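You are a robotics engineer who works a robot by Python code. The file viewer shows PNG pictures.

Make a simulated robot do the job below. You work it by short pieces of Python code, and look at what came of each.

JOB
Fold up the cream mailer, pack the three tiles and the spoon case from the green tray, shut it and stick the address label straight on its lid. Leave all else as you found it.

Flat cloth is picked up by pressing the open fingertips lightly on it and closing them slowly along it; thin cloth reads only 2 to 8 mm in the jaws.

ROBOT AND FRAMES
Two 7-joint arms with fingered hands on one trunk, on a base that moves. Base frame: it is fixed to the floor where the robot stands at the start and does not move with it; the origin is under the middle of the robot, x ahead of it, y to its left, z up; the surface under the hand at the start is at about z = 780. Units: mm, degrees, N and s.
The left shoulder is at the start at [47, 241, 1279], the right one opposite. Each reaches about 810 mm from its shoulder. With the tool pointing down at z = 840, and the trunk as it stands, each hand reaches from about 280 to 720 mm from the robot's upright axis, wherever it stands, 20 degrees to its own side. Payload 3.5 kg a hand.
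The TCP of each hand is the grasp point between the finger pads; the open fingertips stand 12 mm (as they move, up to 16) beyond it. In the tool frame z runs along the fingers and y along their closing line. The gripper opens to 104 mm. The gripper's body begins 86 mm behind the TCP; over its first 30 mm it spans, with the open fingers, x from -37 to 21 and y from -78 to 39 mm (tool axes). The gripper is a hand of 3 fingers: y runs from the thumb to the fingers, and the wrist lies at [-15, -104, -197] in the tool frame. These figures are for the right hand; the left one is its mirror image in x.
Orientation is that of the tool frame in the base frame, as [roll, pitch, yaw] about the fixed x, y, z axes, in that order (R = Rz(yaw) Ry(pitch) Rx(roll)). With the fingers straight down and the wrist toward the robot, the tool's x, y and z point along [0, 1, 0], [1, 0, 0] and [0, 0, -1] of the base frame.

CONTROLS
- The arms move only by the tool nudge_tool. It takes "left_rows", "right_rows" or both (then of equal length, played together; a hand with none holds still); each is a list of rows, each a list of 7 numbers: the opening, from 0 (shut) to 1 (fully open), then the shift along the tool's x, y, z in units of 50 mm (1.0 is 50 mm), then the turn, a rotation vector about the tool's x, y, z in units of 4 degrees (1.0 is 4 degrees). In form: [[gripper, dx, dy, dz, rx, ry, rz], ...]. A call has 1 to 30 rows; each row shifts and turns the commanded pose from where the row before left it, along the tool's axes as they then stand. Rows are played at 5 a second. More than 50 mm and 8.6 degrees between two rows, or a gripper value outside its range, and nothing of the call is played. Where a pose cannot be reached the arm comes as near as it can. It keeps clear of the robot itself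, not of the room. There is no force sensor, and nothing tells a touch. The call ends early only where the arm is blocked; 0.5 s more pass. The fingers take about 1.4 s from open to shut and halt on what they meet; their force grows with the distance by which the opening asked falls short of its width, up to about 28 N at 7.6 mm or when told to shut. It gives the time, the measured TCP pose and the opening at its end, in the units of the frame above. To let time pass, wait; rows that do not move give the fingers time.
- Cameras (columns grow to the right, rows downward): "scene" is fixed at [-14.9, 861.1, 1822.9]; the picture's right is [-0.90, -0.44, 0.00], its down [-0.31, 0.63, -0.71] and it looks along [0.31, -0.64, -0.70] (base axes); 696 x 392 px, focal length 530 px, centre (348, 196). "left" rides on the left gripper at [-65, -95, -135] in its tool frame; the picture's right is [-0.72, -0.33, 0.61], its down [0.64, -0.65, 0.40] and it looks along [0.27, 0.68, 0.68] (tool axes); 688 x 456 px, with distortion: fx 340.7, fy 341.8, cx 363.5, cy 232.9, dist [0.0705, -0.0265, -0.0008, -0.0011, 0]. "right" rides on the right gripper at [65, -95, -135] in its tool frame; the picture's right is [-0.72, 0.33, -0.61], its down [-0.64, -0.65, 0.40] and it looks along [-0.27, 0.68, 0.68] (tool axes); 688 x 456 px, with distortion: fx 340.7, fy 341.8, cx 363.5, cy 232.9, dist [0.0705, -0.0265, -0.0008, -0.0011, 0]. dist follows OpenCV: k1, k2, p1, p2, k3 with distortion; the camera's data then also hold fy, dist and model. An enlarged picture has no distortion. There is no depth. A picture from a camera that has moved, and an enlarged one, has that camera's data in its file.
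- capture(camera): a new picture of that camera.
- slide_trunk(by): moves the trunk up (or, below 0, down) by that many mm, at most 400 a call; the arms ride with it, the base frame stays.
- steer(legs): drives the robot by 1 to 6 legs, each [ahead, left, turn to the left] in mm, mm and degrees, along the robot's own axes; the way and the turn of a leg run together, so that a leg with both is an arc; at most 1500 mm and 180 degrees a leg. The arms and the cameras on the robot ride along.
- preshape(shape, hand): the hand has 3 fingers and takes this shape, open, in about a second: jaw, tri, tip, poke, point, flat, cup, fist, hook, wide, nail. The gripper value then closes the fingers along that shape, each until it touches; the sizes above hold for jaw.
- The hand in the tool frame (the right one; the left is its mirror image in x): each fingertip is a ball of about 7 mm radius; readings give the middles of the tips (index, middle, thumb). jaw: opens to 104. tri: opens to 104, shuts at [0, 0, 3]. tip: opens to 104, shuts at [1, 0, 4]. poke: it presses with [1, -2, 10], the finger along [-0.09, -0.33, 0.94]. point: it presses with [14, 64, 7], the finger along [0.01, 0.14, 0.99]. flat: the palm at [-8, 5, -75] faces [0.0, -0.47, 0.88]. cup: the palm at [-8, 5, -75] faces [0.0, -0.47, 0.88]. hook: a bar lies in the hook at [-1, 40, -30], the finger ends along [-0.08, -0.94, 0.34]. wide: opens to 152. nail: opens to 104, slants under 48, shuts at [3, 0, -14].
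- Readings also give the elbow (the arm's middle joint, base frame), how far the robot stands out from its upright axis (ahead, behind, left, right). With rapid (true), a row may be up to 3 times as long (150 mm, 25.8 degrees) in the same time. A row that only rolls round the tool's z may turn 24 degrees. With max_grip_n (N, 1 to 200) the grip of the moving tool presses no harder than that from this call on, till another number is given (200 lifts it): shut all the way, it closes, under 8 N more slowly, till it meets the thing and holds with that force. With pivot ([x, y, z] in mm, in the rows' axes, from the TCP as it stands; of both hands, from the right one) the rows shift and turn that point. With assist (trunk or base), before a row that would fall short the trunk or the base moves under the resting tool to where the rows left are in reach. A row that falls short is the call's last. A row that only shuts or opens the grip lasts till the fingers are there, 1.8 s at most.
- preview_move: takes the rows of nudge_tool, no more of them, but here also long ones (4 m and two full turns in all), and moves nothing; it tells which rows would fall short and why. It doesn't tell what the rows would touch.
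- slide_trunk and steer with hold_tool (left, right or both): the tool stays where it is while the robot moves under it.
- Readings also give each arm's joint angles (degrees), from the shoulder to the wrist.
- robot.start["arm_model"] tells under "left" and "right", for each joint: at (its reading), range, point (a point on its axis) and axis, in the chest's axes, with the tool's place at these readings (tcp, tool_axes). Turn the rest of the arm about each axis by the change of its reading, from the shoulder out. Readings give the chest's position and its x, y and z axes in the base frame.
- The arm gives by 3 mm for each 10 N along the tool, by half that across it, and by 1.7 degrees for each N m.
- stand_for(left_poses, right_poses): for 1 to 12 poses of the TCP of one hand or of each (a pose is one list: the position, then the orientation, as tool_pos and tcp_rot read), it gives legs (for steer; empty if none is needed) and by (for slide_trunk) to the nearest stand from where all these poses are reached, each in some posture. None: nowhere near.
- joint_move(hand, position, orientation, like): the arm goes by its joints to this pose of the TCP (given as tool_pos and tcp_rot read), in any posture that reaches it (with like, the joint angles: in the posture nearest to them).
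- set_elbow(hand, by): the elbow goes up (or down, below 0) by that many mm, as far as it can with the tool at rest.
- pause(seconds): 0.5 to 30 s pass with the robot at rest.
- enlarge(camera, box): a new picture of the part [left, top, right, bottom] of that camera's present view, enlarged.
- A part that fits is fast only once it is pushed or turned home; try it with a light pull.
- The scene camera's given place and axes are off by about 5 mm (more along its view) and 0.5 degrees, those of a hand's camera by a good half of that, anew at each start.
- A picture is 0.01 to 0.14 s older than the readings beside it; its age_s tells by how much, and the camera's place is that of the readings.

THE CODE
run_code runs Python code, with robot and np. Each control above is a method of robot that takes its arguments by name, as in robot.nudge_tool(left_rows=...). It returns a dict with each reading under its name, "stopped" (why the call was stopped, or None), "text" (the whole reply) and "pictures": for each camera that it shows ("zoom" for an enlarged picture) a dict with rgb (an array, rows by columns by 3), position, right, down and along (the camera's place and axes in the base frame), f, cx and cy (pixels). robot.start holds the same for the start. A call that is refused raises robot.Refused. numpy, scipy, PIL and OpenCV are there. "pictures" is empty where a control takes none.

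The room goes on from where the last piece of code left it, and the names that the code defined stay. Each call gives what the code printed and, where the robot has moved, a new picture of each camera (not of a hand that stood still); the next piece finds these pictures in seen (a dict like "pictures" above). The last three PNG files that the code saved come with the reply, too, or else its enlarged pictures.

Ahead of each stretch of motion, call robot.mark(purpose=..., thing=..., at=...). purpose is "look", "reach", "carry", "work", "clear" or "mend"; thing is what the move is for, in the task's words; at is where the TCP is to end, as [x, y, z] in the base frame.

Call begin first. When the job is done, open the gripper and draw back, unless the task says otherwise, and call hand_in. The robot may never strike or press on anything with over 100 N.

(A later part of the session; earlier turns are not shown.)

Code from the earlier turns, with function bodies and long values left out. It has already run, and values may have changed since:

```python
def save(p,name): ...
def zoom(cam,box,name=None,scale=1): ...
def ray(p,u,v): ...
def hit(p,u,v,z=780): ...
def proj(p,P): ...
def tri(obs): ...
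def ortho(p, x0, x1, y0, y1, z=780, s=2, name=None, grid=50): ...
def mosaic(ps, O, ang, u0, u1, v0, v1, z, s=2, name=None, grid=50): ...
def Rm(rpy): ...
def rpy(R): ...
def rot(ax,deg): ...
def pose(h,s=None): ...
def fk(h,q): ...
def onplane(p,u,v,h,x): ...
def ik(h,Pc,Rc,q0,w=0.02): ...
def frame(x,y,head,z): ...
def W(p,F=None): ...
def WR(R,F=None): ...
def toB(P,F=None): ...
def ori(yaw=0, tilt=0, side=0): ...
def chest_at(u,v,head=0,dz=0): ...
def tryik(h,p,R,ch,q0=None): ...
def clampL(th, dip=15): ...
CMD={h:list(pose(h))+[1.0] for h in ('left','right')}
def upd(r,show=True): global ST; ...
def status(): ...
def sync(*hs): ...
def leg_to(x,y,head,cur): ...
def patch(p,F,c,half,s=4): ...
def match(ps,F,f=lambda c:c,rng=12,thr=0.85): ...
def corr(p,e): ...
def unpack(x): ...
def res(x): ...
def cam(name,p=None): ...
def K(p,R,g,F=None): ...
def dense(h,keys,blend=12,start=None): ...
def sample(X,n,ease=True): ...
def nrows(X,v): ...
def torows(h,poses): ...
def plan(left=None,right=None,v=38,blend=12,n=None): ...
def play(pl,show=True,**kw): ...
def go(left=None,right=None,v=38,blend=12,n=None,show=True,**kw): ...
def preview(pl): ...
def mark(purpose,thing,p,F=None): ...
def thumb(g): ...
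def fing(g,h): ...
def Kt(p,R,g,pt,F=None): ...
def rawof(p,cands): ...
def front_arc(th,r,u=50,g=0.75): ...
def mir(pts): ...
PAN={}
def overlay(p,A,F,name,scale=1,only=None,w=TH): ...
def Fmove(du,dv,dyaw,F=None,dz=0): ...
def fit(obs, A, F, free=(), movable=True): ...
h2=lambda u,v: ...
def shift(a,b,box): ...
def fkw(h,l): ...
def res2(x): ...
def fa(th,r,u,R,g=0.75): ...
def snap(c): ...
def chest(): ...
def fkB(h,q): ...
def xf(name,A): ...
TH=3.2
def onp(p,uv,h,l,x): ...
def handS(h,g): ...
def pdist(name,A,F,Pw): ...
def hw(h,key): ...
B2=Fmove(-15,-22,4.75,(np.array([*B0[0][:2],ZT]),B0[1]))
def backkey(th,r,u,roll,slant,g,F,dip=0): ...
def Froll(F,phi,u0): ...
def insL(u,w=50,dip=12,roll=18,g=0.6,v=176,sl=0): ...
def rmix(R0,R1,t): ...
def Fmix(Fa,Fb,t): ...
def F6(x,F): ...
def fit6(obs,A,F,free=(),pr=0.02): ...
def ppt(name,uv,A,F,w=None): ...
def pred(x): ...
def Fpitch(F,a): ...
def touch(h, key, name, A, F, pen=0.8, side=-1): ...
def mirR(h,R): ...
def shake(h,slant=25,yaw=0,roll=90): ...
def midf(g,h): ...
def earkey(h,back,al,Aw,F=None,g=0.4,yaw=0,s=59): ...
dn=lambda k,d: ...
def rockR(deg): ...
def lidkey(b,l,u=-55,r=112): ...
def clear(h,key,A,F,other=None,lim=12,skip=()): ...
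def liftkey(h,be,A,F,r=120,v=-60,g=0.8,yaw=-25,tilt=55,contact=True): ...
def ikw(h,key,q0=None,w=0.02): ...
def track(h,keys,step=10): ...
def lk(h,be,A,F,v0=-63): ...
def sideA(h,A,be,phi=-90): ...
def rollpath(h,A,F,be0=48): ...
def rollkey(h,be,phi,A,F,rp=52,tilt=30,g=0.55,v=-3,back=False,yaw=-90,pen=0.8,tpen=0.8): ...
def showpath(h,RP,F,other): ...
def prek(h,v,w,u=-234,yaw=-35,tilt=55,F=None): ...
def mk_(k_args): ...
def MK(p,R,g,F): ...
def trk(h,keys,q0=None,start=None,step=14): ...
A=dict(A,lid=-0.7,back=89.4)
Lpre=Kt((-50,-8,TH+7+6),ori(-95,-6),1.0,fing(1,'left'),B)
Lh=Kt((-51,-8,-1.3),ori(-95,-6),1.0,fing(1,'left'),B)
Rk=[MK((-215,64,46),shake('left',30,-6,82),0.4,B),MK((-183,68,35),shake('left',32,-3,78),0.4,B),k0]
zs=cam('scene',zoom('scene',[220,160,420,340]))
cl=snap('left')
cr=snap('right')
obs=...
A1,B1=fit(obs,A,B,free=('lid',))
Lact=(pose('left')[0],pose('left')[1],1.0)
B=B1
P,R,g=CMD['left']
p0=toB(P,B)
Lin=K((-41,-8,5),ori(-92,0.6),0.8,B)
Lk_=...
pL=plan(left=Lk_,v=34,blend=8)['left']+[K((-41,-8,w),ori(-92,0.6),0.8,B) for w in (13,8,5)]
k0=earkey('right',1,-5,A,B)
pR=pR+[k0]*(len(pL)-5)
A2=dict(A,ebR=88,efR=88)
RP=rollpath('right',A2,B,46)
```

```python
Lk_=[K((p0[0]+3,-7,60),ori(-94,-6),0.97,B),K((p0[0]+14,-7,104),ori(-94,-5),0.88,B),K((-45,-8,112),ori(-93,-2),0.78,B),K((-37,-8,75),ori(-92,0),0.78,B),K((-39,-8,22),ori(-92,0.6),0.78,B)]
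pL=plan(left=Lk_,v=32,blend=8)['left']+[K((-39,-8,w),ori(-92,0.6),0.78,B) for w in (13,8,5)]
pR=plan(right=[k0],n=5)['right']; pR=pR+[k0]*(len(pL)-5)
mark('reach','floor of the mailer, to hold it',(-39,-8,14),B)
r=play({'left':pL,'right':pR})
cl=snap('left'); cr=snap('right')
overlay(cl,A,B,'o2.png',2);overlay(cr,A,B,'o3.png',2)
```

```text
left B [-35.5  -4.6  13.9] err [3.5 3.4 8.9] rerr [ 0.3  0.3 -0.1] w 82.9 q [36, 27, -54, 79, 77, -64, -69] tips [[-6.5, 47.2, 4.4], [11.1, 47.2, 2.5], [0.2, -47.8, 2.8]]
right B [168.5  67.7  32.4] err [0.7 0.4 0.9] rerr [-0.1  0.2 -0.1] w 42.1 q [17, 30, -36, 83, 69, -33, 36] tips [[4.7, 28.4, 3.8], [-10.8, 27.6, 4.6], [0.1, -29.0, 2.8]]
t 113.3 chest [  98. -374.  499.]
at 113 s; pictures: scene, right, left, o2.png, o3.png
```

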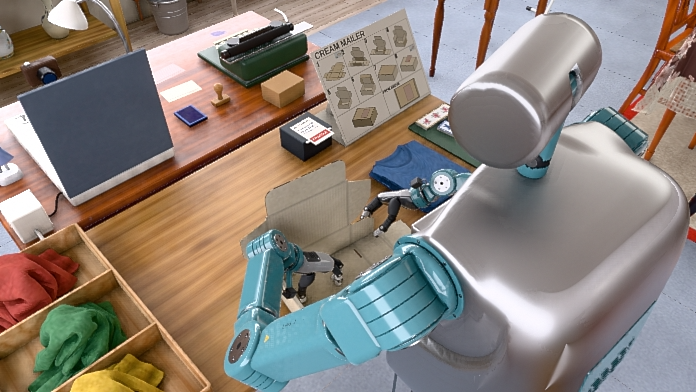

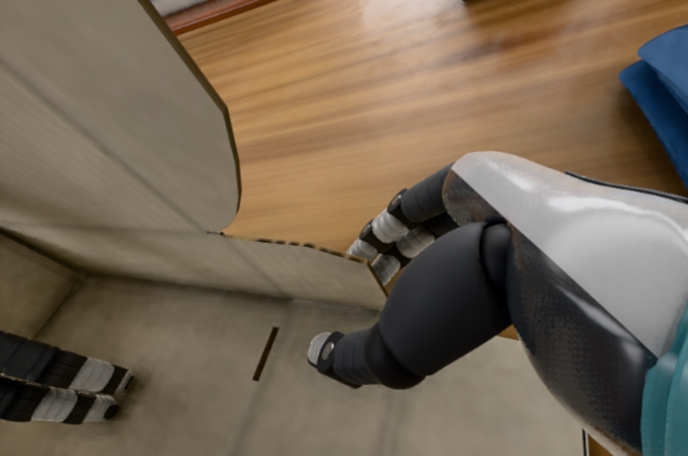

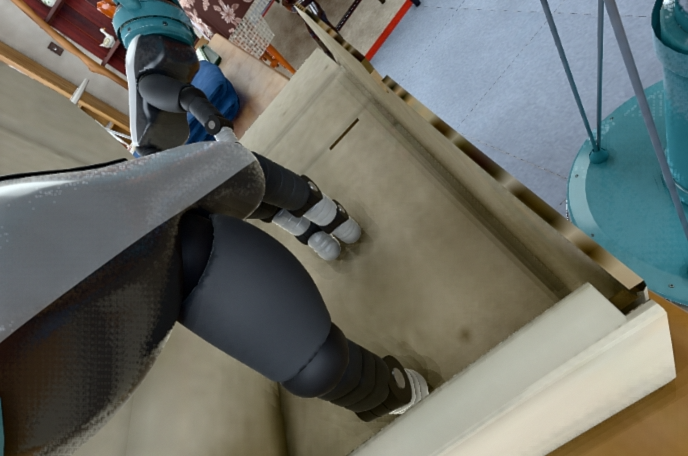

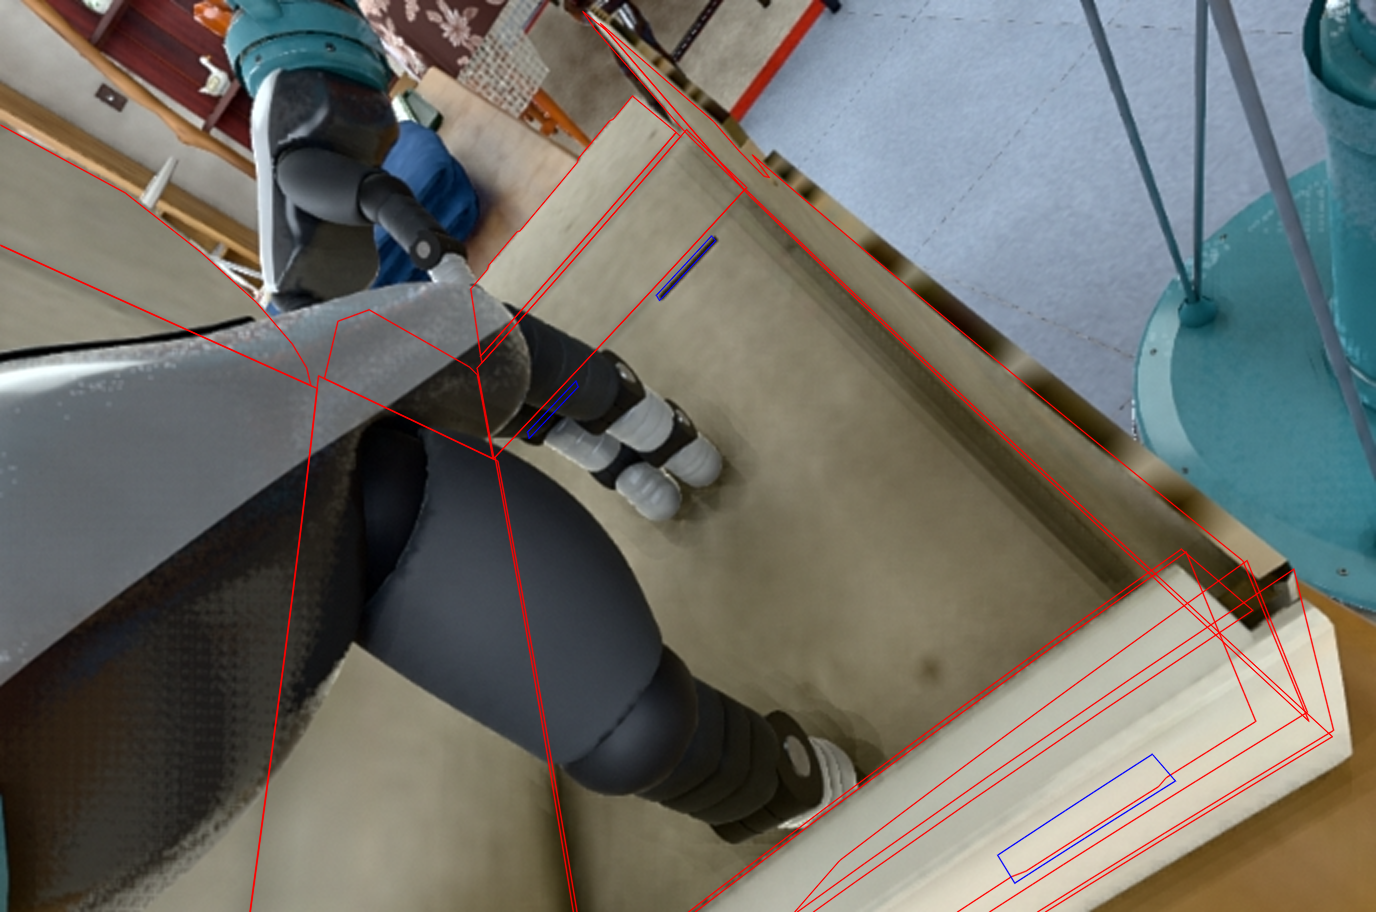

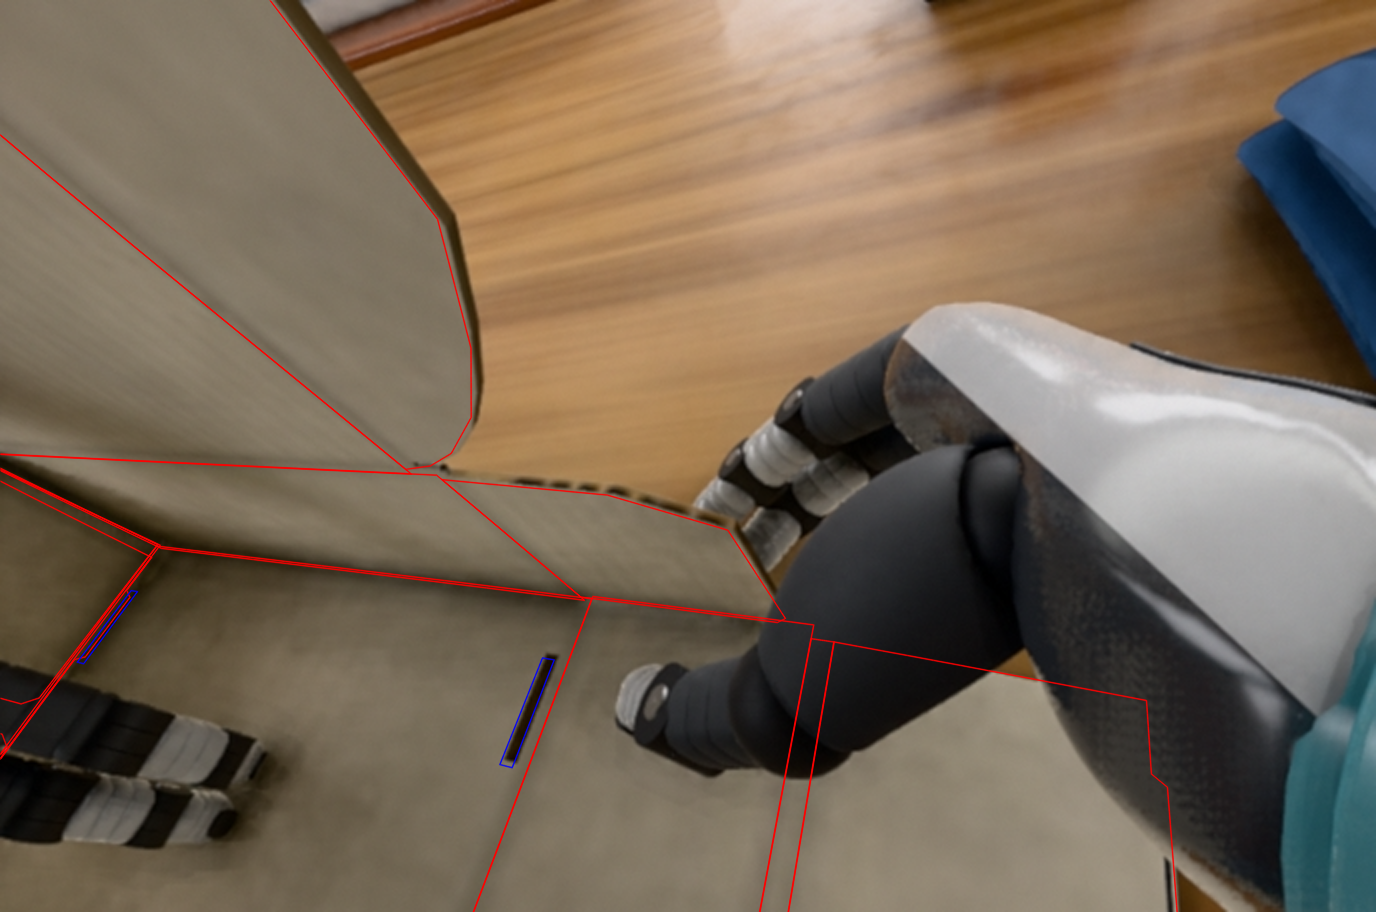

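```python
dn=lambda k,d:(k[0]-[0,0,d],k[1],k[2])
Lact=(pose('left')[0],pose('left')[1],0.78)
kb=[dn(earkey('right',1,al,A,B),1) for al in (5,15,25,35,45)]+[earkey('right',1,al,A,B) for al in (55,70,85,100,115,128)]
A1=dict(A,ebR=88)
als=(-10,5,20,35,50,65,80,95,110,120,128)
kf_=[earkey('right',0,al,A1,B,yaw=np.interp(al,[20,90],[5,18])) for al in als]
via=[MK((-125,-10,31),shake('left',24,0,88),0.4,B),MK((-185,-22,29),shake('left',30,0,96),0.4,B),MK((-208,-45,27),shake('left',33,3,100),0.4,B),MK((-203,-72,25),shake('left',35,5,103),0.4,B),kf_[0]]
p1=plan(right=kb,v=18,blend=3)['right']; p1+=[p1[-1]]*2
X=dense('right',via,5,start=kb[-1]); p2=sample(X,nrows(X,26))
print(len(p1),len(p2)); preview({'right':p1+p2})
print(clear('right',kb[-1],dict(A,ebR=128),B,Lact,lim=10))
for b in p2: print(toB(b[0],B).round(),clear('right',b,A1,B,Lact,lim=6))
Q=trk('right',kb+via+kf_); print(Q[::4].round())
```

```text
13 10
23 every row is in reach
right fingertips at the last pose, as now bent (base frame): [[233.0, 66.0, 811.0], [231.0, 56.0, 797.0], [186.0, 92.0, 794.0]]
ftip-ebR:-1 fing-ebR:1 flange-efR:3 ftip-base:8 fing-base:9
[93. -6. 32.] fing-ebR:-9
[110.  -8.  31.] fing-ebR:-8 ftip-ebR:-4
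[134. -12.  31.] ftip-ebR:3
[157. -16.  30.] 
[180. -21.  29.] 
[198. -35.  28.] 
[206. -55.  26.] 
[197. -71.  24.] 
[180. -70.  22.] 
[174. -69.  21.] ftip-sideR:6
[[ 14.  31. -35.  86.  67. -32.  38.   0.   0.]
 [  5.  32. -36.  93.  68. -22.  34.   0.   0.]
 [  0.  23. -34.  88.  94. -15.  -2.   0.   0.]
 [ -2.  23. -30.  89.  98. -17.  -9.   0.   0.]
 [-10.  25. -20.  93. 104. -21. -26.   0.   0.]
 [-24.  18.  -9.  99. 107. -21. -44.   0.   0.]
 [-22.  15. -13.  98. 104. -18. -45.   0.   0.]
 [-14.  12. -15.  92. 103. -13. -38.   0.   0.]
 [-12.   2. -12.  86. 107. -14. -42.   0.   0.]]
at 113 s; pictures: scene
```

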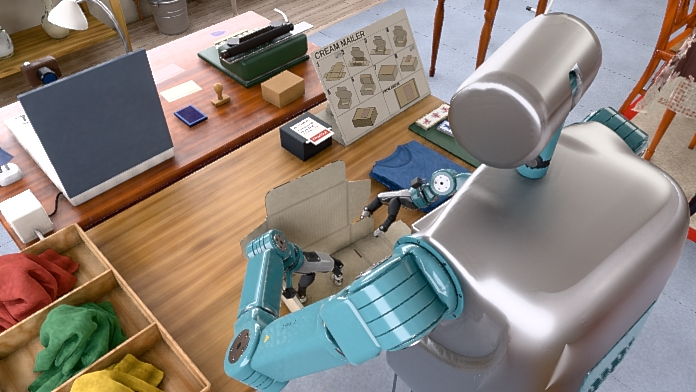

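```python
mark('work','right back ear of the mailer',toB(kb[-1][0],B),B)
play({'right':p1},False)
mark('reach','right front ear of the mailer',toB(kf_[0][0],B),B)
r=play({'right':p2})
cl=snap('left'); cr=snap('right'); zs=cam('scene',zoom('scene',[270,190,420,310]))
overlay(zs,A1,B,'o1.png',2);overlay(cl,A1,B,'o2.png',2);overlay(cr,A1,B,'o3.png',2)
```

```text
left B [-35.3  -4.3  13.4] err [3.7 3.7 8.4] rerr [0.3 0.6 0. ] w 80.1 q [36, 28, -54, 79, 76, -64, -69] tips [[-6.3, 47.2, 4.0], [11.5, 45.6, 2.1], [0.1, -45.9, 4.4]]
right B [175.1 -70.5  20.6] err [ 1.3 -1.5 -0.2] rerr [0.1 0.3 0.2] w 42.5 q [-24, 15, -12, 99, 108, -18, -50] tips [[5.5, 28.3, 4.5], [-10.8, 27.6, 4.6], [0.1, -29.0, 2.8]]
t 118.4 chest [  98. -375.  499.]
at 118 s; pictures: scene, right, o1.png, o2.png, o3.png
```

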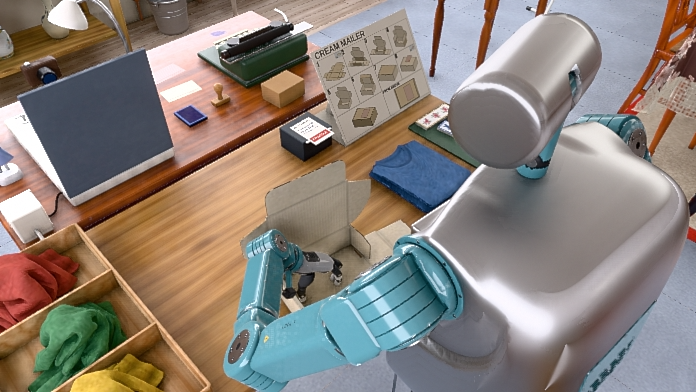

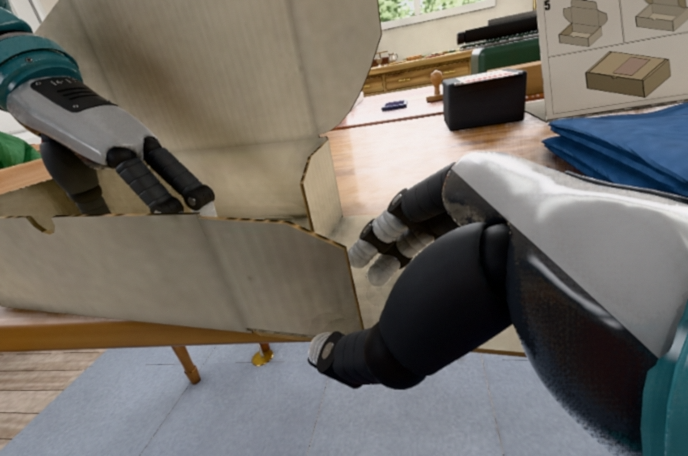

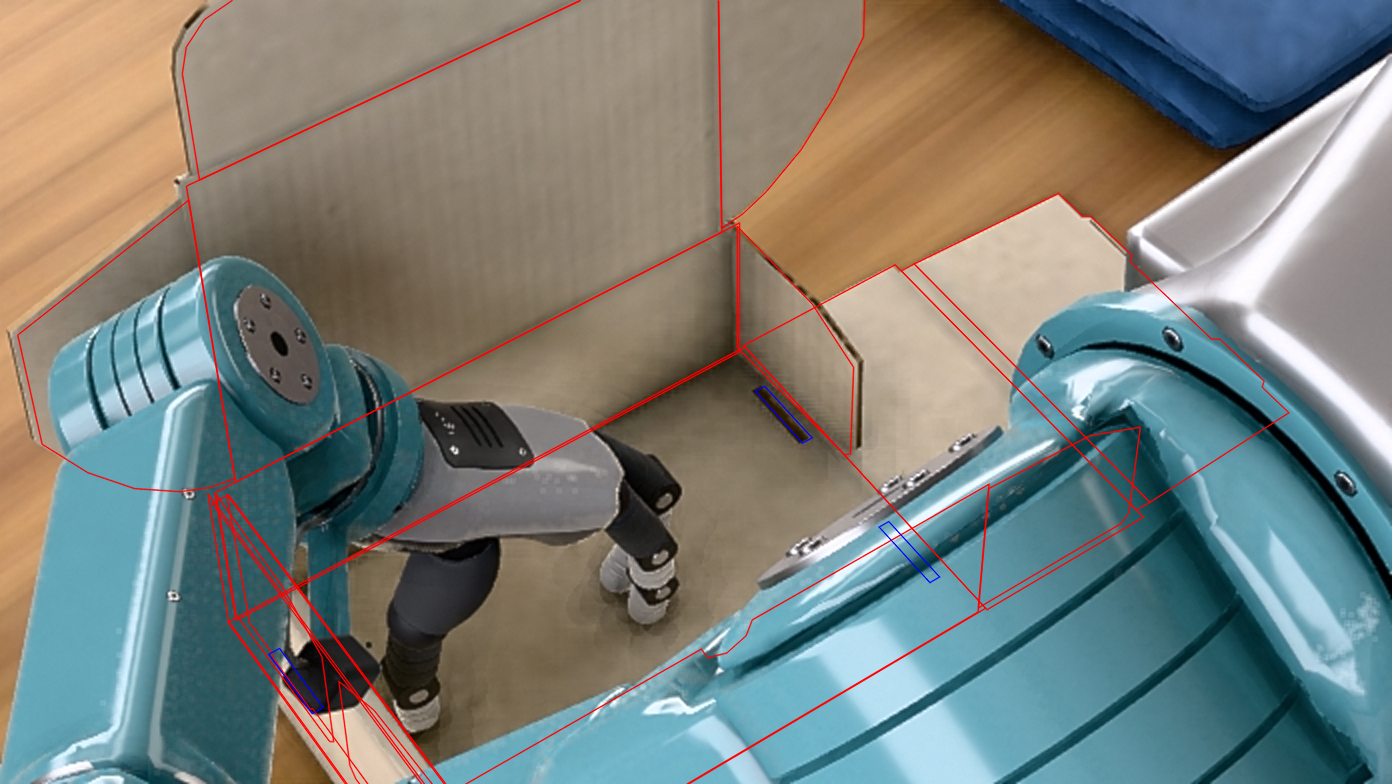

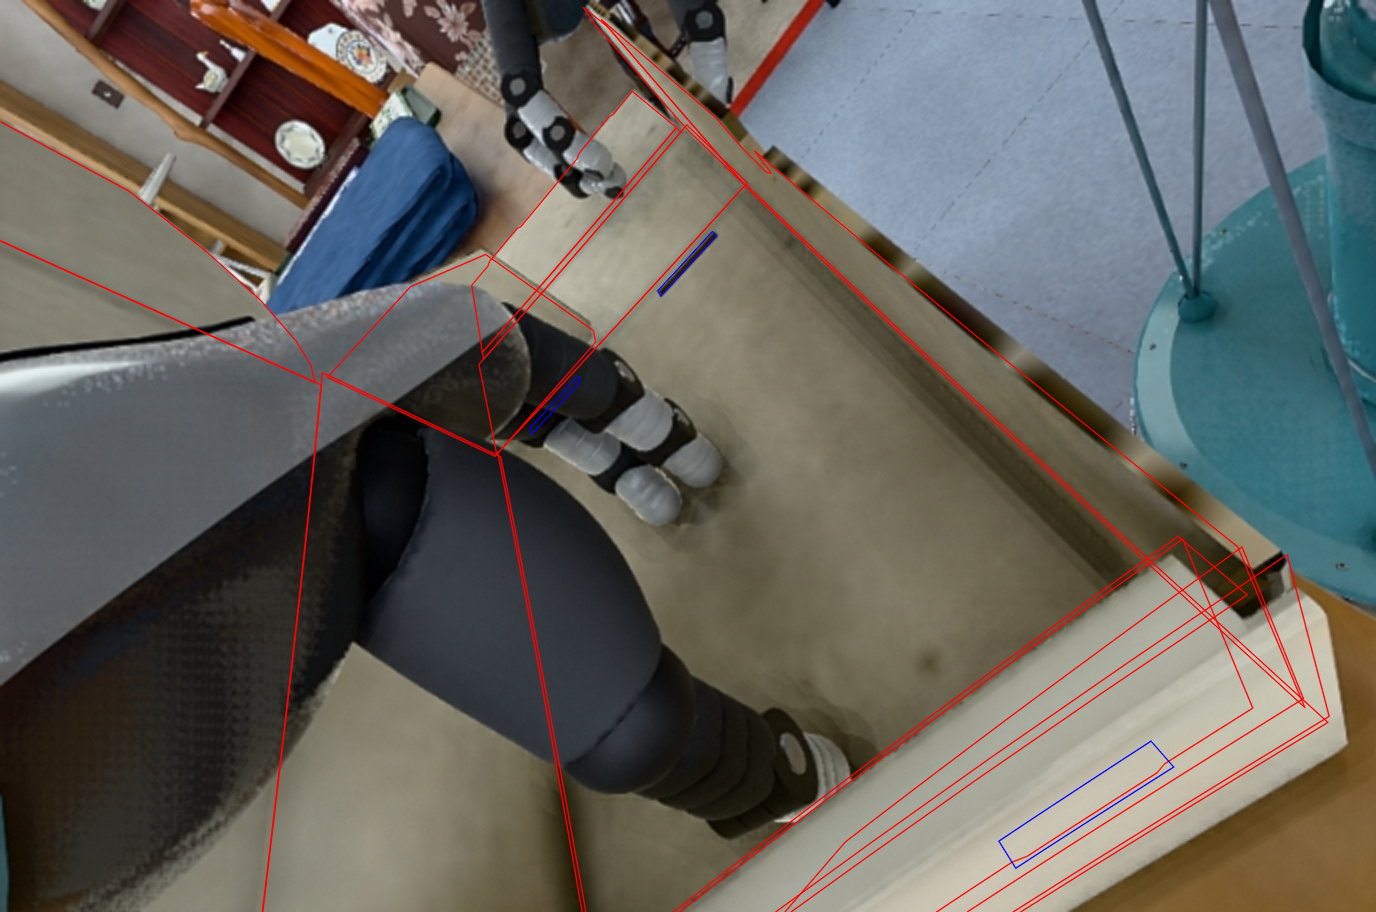

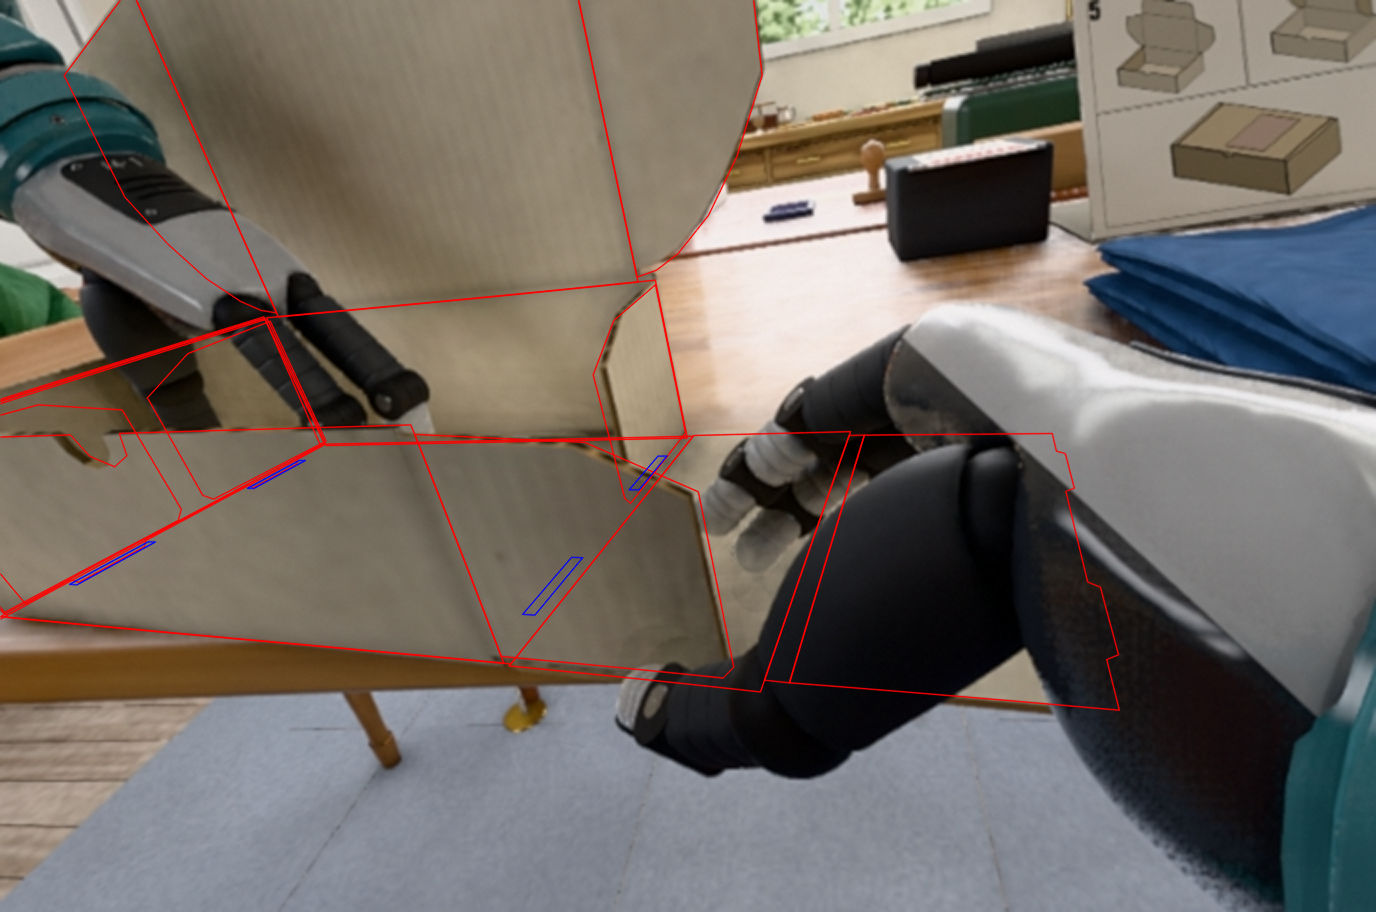

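```python
A1=dict(A,ebR=85); A2=dict(A,ebR=86,efR=86)
p1=plan(right=kf_[1:],v=18,blend=3)['right']; p1+=[p1[-1]]*2
Rc=shake('left',22,16,94)
via=[MK((-140,4,28),Rc,0.4,B),MK((-190,-15,52),rmix(Rc,ori(-35,55),0.25),0.5,B),Kt((218,-88,45),mirR('right',rmix(Rc,ori(-35,55),0.7)),0.68,thumb(.68),B),prek('right',-100,6,F=B),prek('right',-90,-20,F=B)]
X=dense('right',via,6,start=kf_[-1]); p2=sample(X,nrows(X,34))
lift=[lk('right',be,A2,B,v0=-60) for be in (0,8,16,25,35,45,55,65,73,80)]
print(len(p1),len(p2)); preview({'right':p1+p2})
for al,k in list(zip(als,kf_))[::2]: print(al,clear('right',k,dict(A1,efR=max(al,0)),B,Lact,lim=5))
for b in p2: print(toB(b[0]+b[1]@thumb(b[2]),B).round(),clear('right',b,A2,B,Lact,lim=9))
A50=sideA('right',A2,45,-85)
loop=[MK((-165,-34,146),ori(-62,42),0.75,B),MK((-215,-25,135),ori(-72,36),0.6,B),MK((-275,-8,125),ori(-88,22),0.45,B),MK((-281,-4,80),ori(-90,18),0.45,B)]
RP=rollpath('right',A2,B,46)
Q=trk('right',kf_+via+[prek('right',-60,-19,F=B)]+lift+loop+[k for k,_ in RP]); print(Q[::6].round())
```

```text
13 16
29 every row is in reach
right fingertips at the last pose, as now bent (base frame): [[204.0, 43.0, 823.0], [206.0, 26.0, 823.0], [172.0, 34.0, 777.0]]
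-10 
20 ttip-efR:-1 ttip-sideR:2
50 ttip-efR:-1 ttip-sideR:3 ftip-sideR:5
80 ttip-efR:-1 ftip-sideR:3
110 ftip-ebR:-7 fing-ebR:-3 ttip-efR:-1 ftip-sideR:1 fing-sideR:3 ftip-base:3 ftip-TABLE:4 thumb-efR:4
128 fing-ebR:-8 ttip-efR:-1 ftip-base:1 thumb-efR:1 fing-base:3 fing-sideR:4 ftip-TABLE:4 ftip-ebR:5
[ 92. -24.  19.] thumb-efR:-10 fing-ebR:-6 ftip-ebR:-4 ftip-base:2 ftip-sideR:3 fing-sideR:4 fing-base:5 ftip-TABLE:5 fing-TABLE:7 ttip-base:8
[116. -23.  23.] ttip-efR:-7 thumb-efR:-3 ftip-ebR:3 ftip-sideR:6 fing-sideR:8
[140. -27.  28.] 
[157. -35.  33.] 
[175. -42.  38.] 
[186. -51.  40.] 
[192. -60.  41.] 
[199. -68.  42.] 
[206. -76.  43.] 
[213. -84.  44.] 
[220. -90.  40.] 
[224. -93.  29.] 
[228. -97.  18.] 
[233. -99.   7.] 
[234. -93. -13.] 
[234. -90. -20.] 
[[ -22.   16.  -14.   98.  106.  -16.  -46.    0.    0.]
 [ -13.   10.  -16.   90.  108.  -11.  -41.    0.    0.]
 [ -12.    4.  -14.   87.  110.  -14.  -42.    0.    0.]
 [ -18.    8.   -8.   95.  110.  -19.  -50.    0.    0.]
 [ -24.    4.   -0.  100.  111.  -27.  -69.    0.    0.]
 [ -29.   -1.    5.  104.  113.  -35.  -89.    0.    0.]
 [ -30.   -5.   10.  102.  116.  -45. -111.    0.    0.]
 [ -26.   -8.   14.   90.  119.  -55. -131.    0.    0.]
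 [ -23.   -3.   11.   97.  113.  -48. -119.    0.    0.]
 [ -24.    7.   -0.  115.   93.  -39.  -89.    0.    0.]
 [ -16.   10.   -6.  120.   76.  -46.  -68.    0.    0.]
 [  -8.   24.   -0.  111.   90.  -61.  -72.    0.    0.]
 [   4.   33.   -4.  103.   92.  -75.  -73.    0.    0.]
 [  11.   33.  -11.   91.   88.  -79.  -81.    0.    0.]
 [  11.   28.  -12.   95.   90.  -77.  -76.    0.    0.]
 [  13.   20.  -15.   94.   89.  -73.  -76.    0.    0.]
 [  16.   14.  -23.   87.   79.  -68.  -76.    0.    0.]
 [  20.   15.  -30.   90.   61.  -70.  -61.    0.    0.]]
at 118 s; pictures: scene
```

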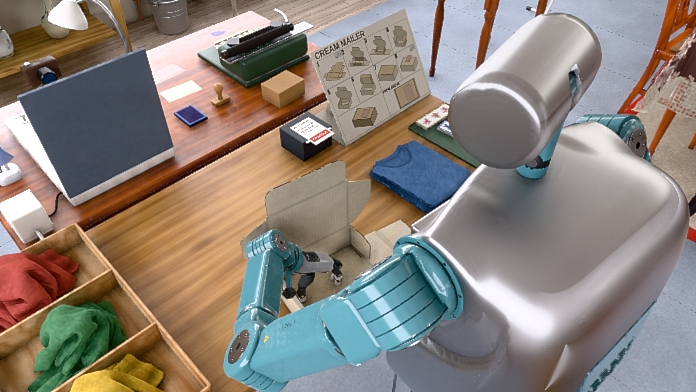

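```python
mark('work','right front ear of the mailer',toB(kf_[-1][0],B),B)
play({'right':p1},False)
mark('reach','right side wall of the mailer',toB(via[-1][0],B),B)
r=play({'right':p2})
cl=snap('left'); cr=snap('right'); zs=cam('scene',zoom('scene',[270,190,420,310]))
overlay(zs,A2,B,'o1.png',2);overlay(cl,A2,B,'o2.png',2);overlay(cr,A2,B,'o3.png',2,w=0)
```

```text
left B [-35.3  -4.3  13.4] err [3.7 3.7 8.4] rerr [0.3 0.6 0. ] w 80.2 q [36, 27, -54, 79, 76, -64, -69] tips [[-6.3, 47.2, 4.0], [11.5, 45.6, 2.1], [0.1, -45.9, 4.4]]
right B [220.  -68.   21.6] err [ 1.   0.6 -0.1] rerr [ 0.2  0.1 -0.3] w 81.1 q [-26, -1, 7, 88, 130, -50, -138] tips [[6.1, 49.2, 3.9], [-11.5, 48.5, 4.2], [-0.8, -48.8, 3.2]]
t 125.9 chest [  98. -375.  499.]
at 126 s; pictures: scene, right, o1.png, o2.png, o3.png
```

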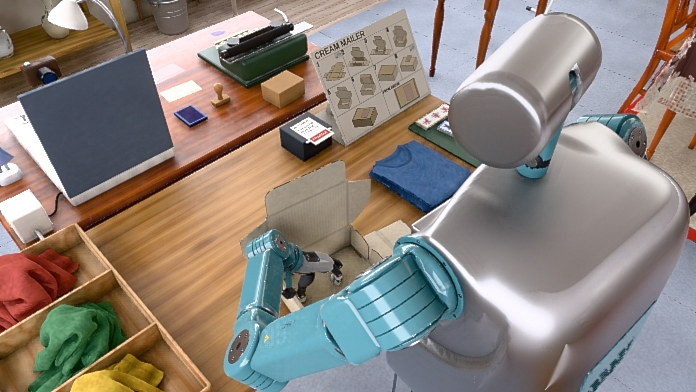

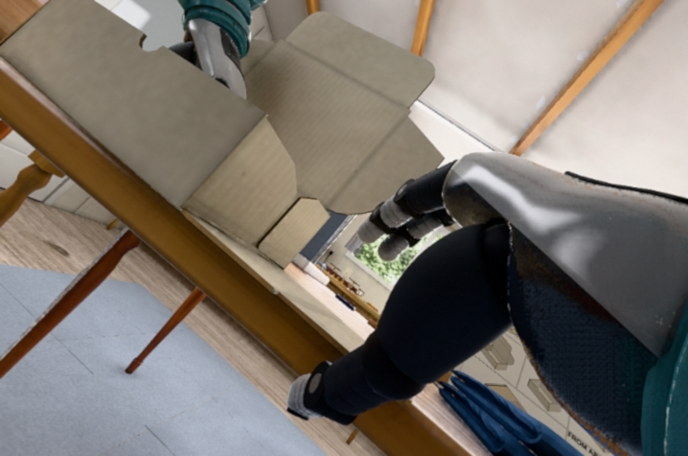

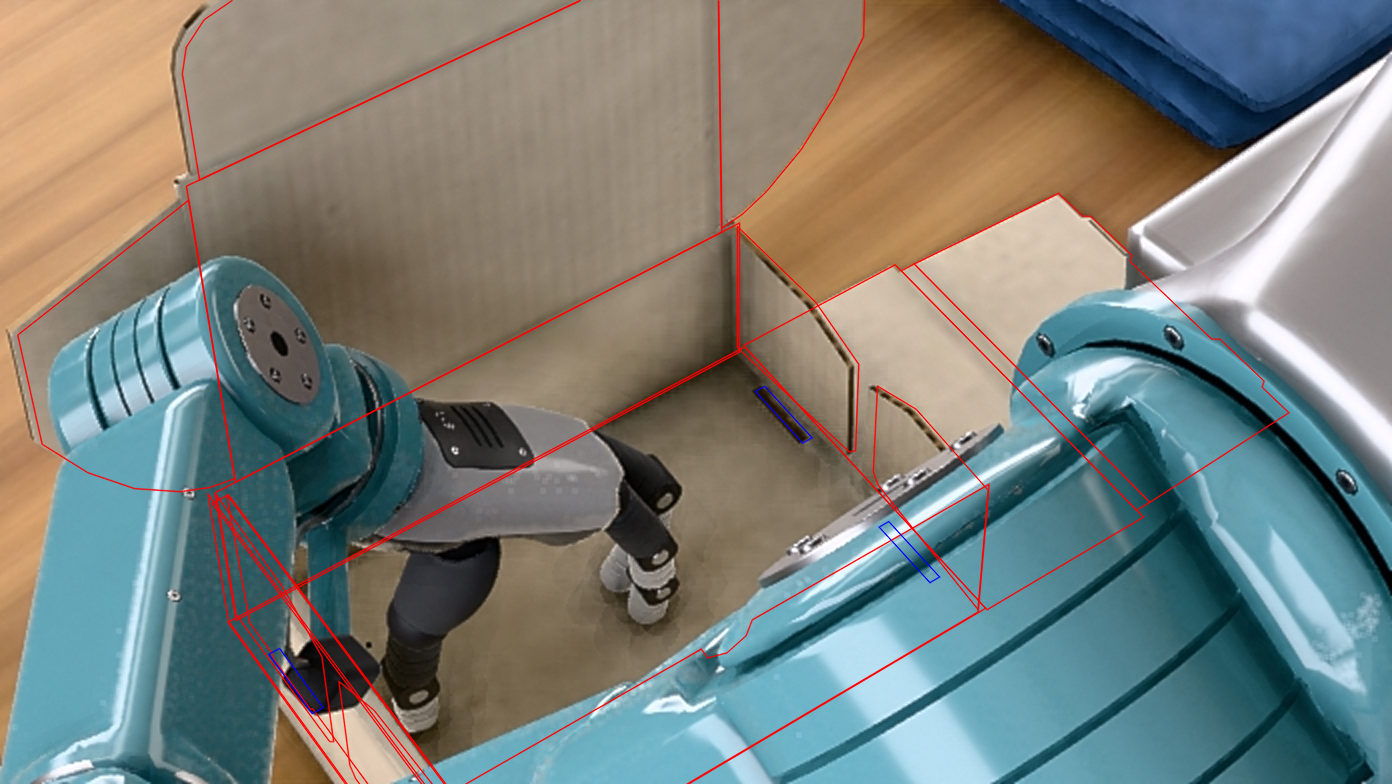

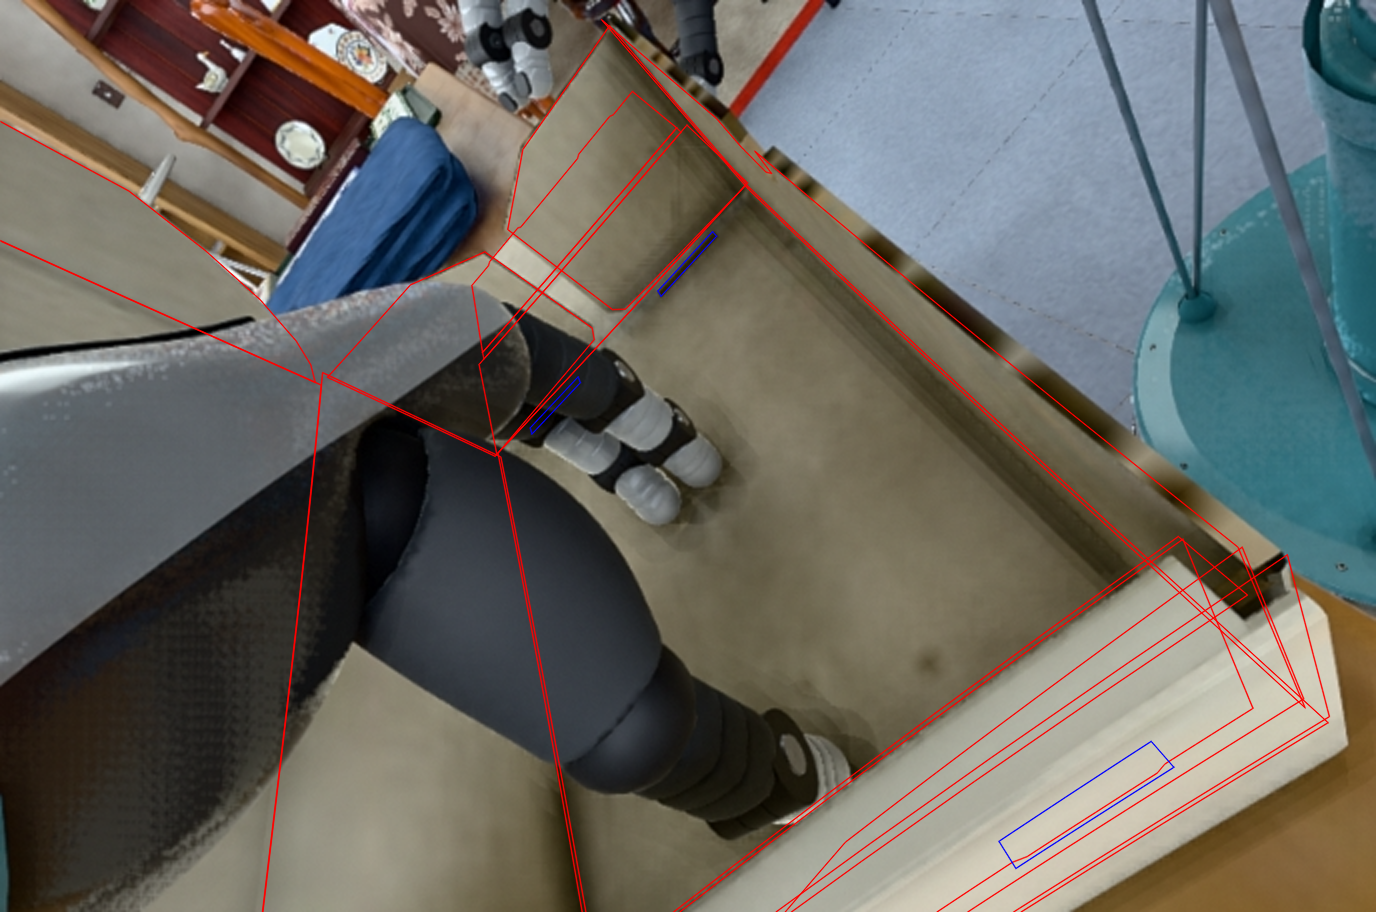

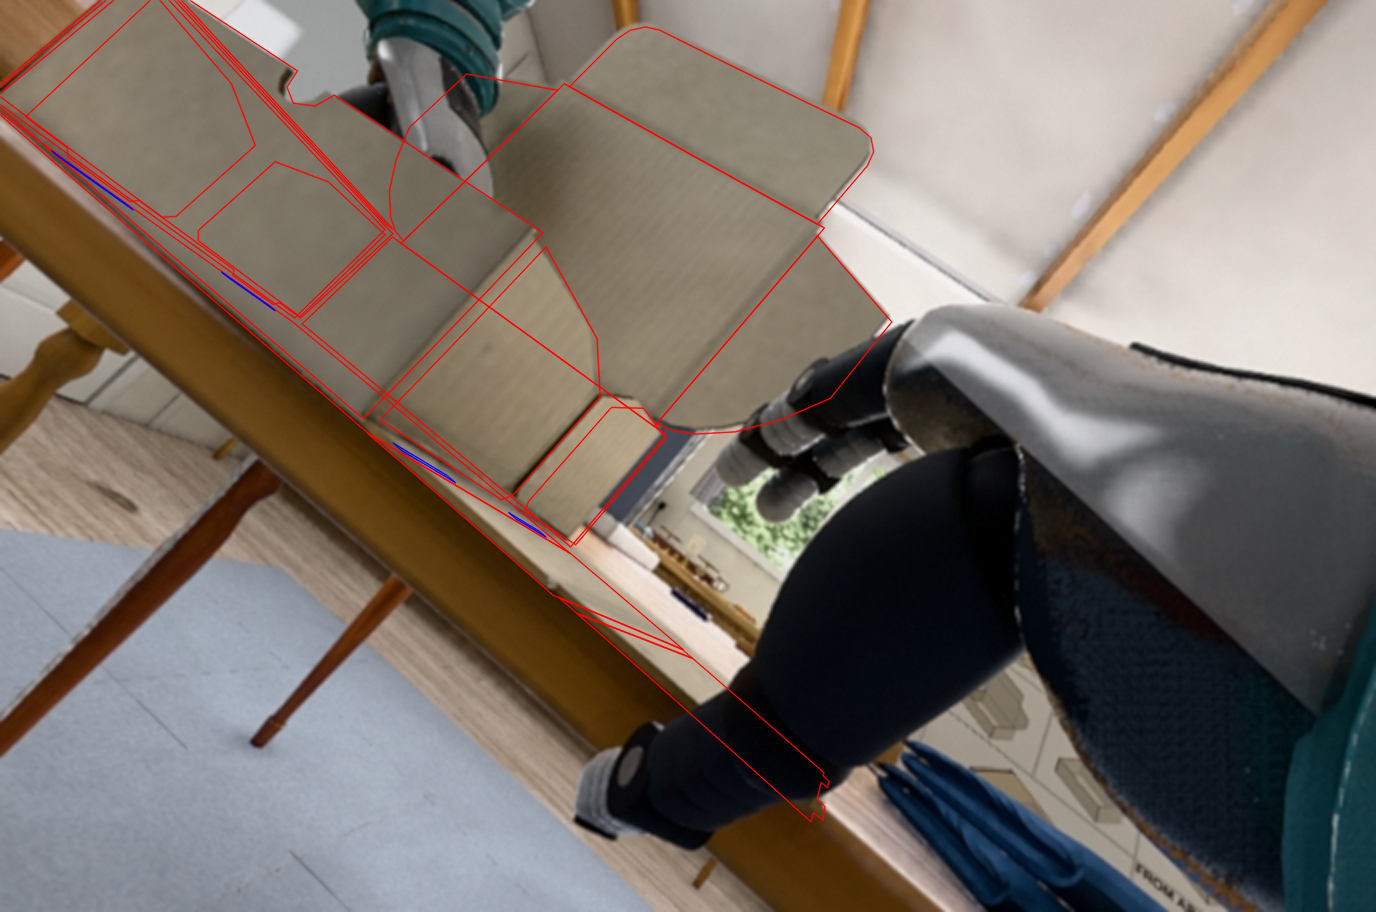

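```python
A=dict(A,ebR=89,efR=87)
lift=[lk('right',be,A,B,v0=-60) for be in (0,8,16,25,35,45,55,65,73,80)]
p1=plan(right=[prek('right',-61,-19,F=B)]+lift,v=24,blend=3)['right']
A50=sideA('right',A,46,-86)
loop=[MK((-165,-34,146),ori(-62,42),0.75,B),MK((-215,-25,135),ori(-72,36),0.6,B),MK((-275,-8,125),ori(-88,22),0.45,B),MK((-283,-4,80),ori(-90,18),0.45,B)]
X=dense('right',loop,8,start=lift[-1]); p2=sample(X,nrows(X,32))
print(len(p1),len(p2)); preview({'right':p1+p2})
for be,k in zip((0,8,16,25,35,45,55,65,73,80),lift): print(be,clear('right',k,sideA('right',A,be),B,Lact,lim=8))
for b in p2: print(toB(b[0],B).round(),clear('right',b,A50,B,Lact,lim=20))
RP=rollpath('right',A,B,46); print(toB(RP[0][0][0],B).round(),clear('right',RP[0][0],RP[0][1],B,lim=25))
```

```text
12 11
23 every row is in reach
right fingertips at the last pose, as now bent (base frame): [[229.0, -7.0, 872.0], [244.0, -15.0, 872.0], [190.0, -92.0, 843.0]]
0 thumb-inR:-1
8 thumb-inR:-1
16 thumb-inR:-1
25 thumb-inR:-1
35 thumb-inR:-1
45 thumb-inR:-1
55 thumb-inR:-1 ttip-inR:2
65 ttip-inR:-1 thumb-inR:1
73 ttip-inR:-1 thumb-inR:2
80 ttip-inR:-1 thumb-inR:4
[126. -35. 154.] 
[147. -34. 150.] 
[173. -32. 144.] thumb-inR:0 ttip-inR:2
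[198. -28. 139.] ttip-inR:0 thumb-inR:4
[220. -24. 134.] ttip-inR:20
[236. -19. 132.] 
[252. -14. 129.] ftip-inR:17
[268. -10. 126.] ftip-inR:19
[278.  -7. 108.] fing-inR:17
[282.  -5.  87.] fing-inR:13
[283.  -4.  80.] fing-inR:14 ttip-SHIRT:19
[269.  -6.  61.] fing-inR:-1 thumb-SHIRT:15 ttip-SHIRT:16
at 126 s; pictures: scene
```

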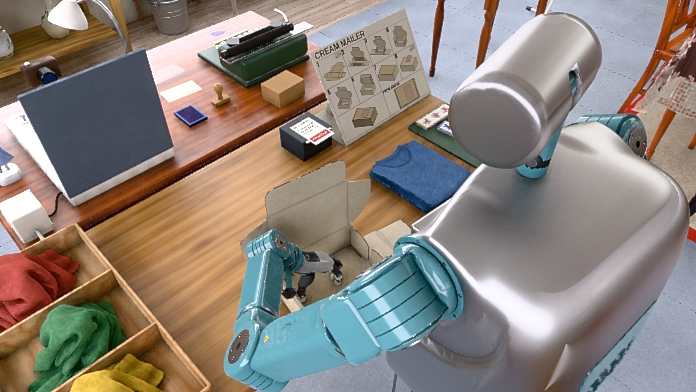

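```python
mark('work','right side wall of the mailer',toB(lift[-1][0],B),B)
play({'right':p1},False)
mark('reach','right inner flap of the mailer',toB(loop[-1][0],B),B)
r=play({'right':p2})
cl=snap('left'); cr=snap('right'); zs=cam('scene',zoom('scene',[270,170,450,320]))
overlay(zs,A50,B,'o1.png',2);overlay(cl,A50,B,'o2.png',2);overlay(cr,A50,B,'o3.png',2,w=0)
```

```text
left B [-35.5  -4.   13.3] err [3.5 4.  8.3] rerr [0.4 0.4 0.2] w 80.6 q [36, 28, -54, 79, 76, -64, -69] tips [[-6.3, 47.2, 4.0], [10.6, 45.5, 2.2], [0.3, -47.4, 2.6]]
right B [283.9  -4.2  79.1] err [ 0.9 -0.2 -0.9] rerr [ 0.1 -0.1  0.2] w 46.8 q [25, 54, -44, 92, 112, -56, -85] tips [[6.1, 30.4, 4.2], [-11.0, 31.0, 3.5], [-0.2, -31.3, 3.2]]
t 131.3 chest [  98. -375.  498.]
at 131 s; pictures: scene, right, o1.png, o2.png, o3.png
```

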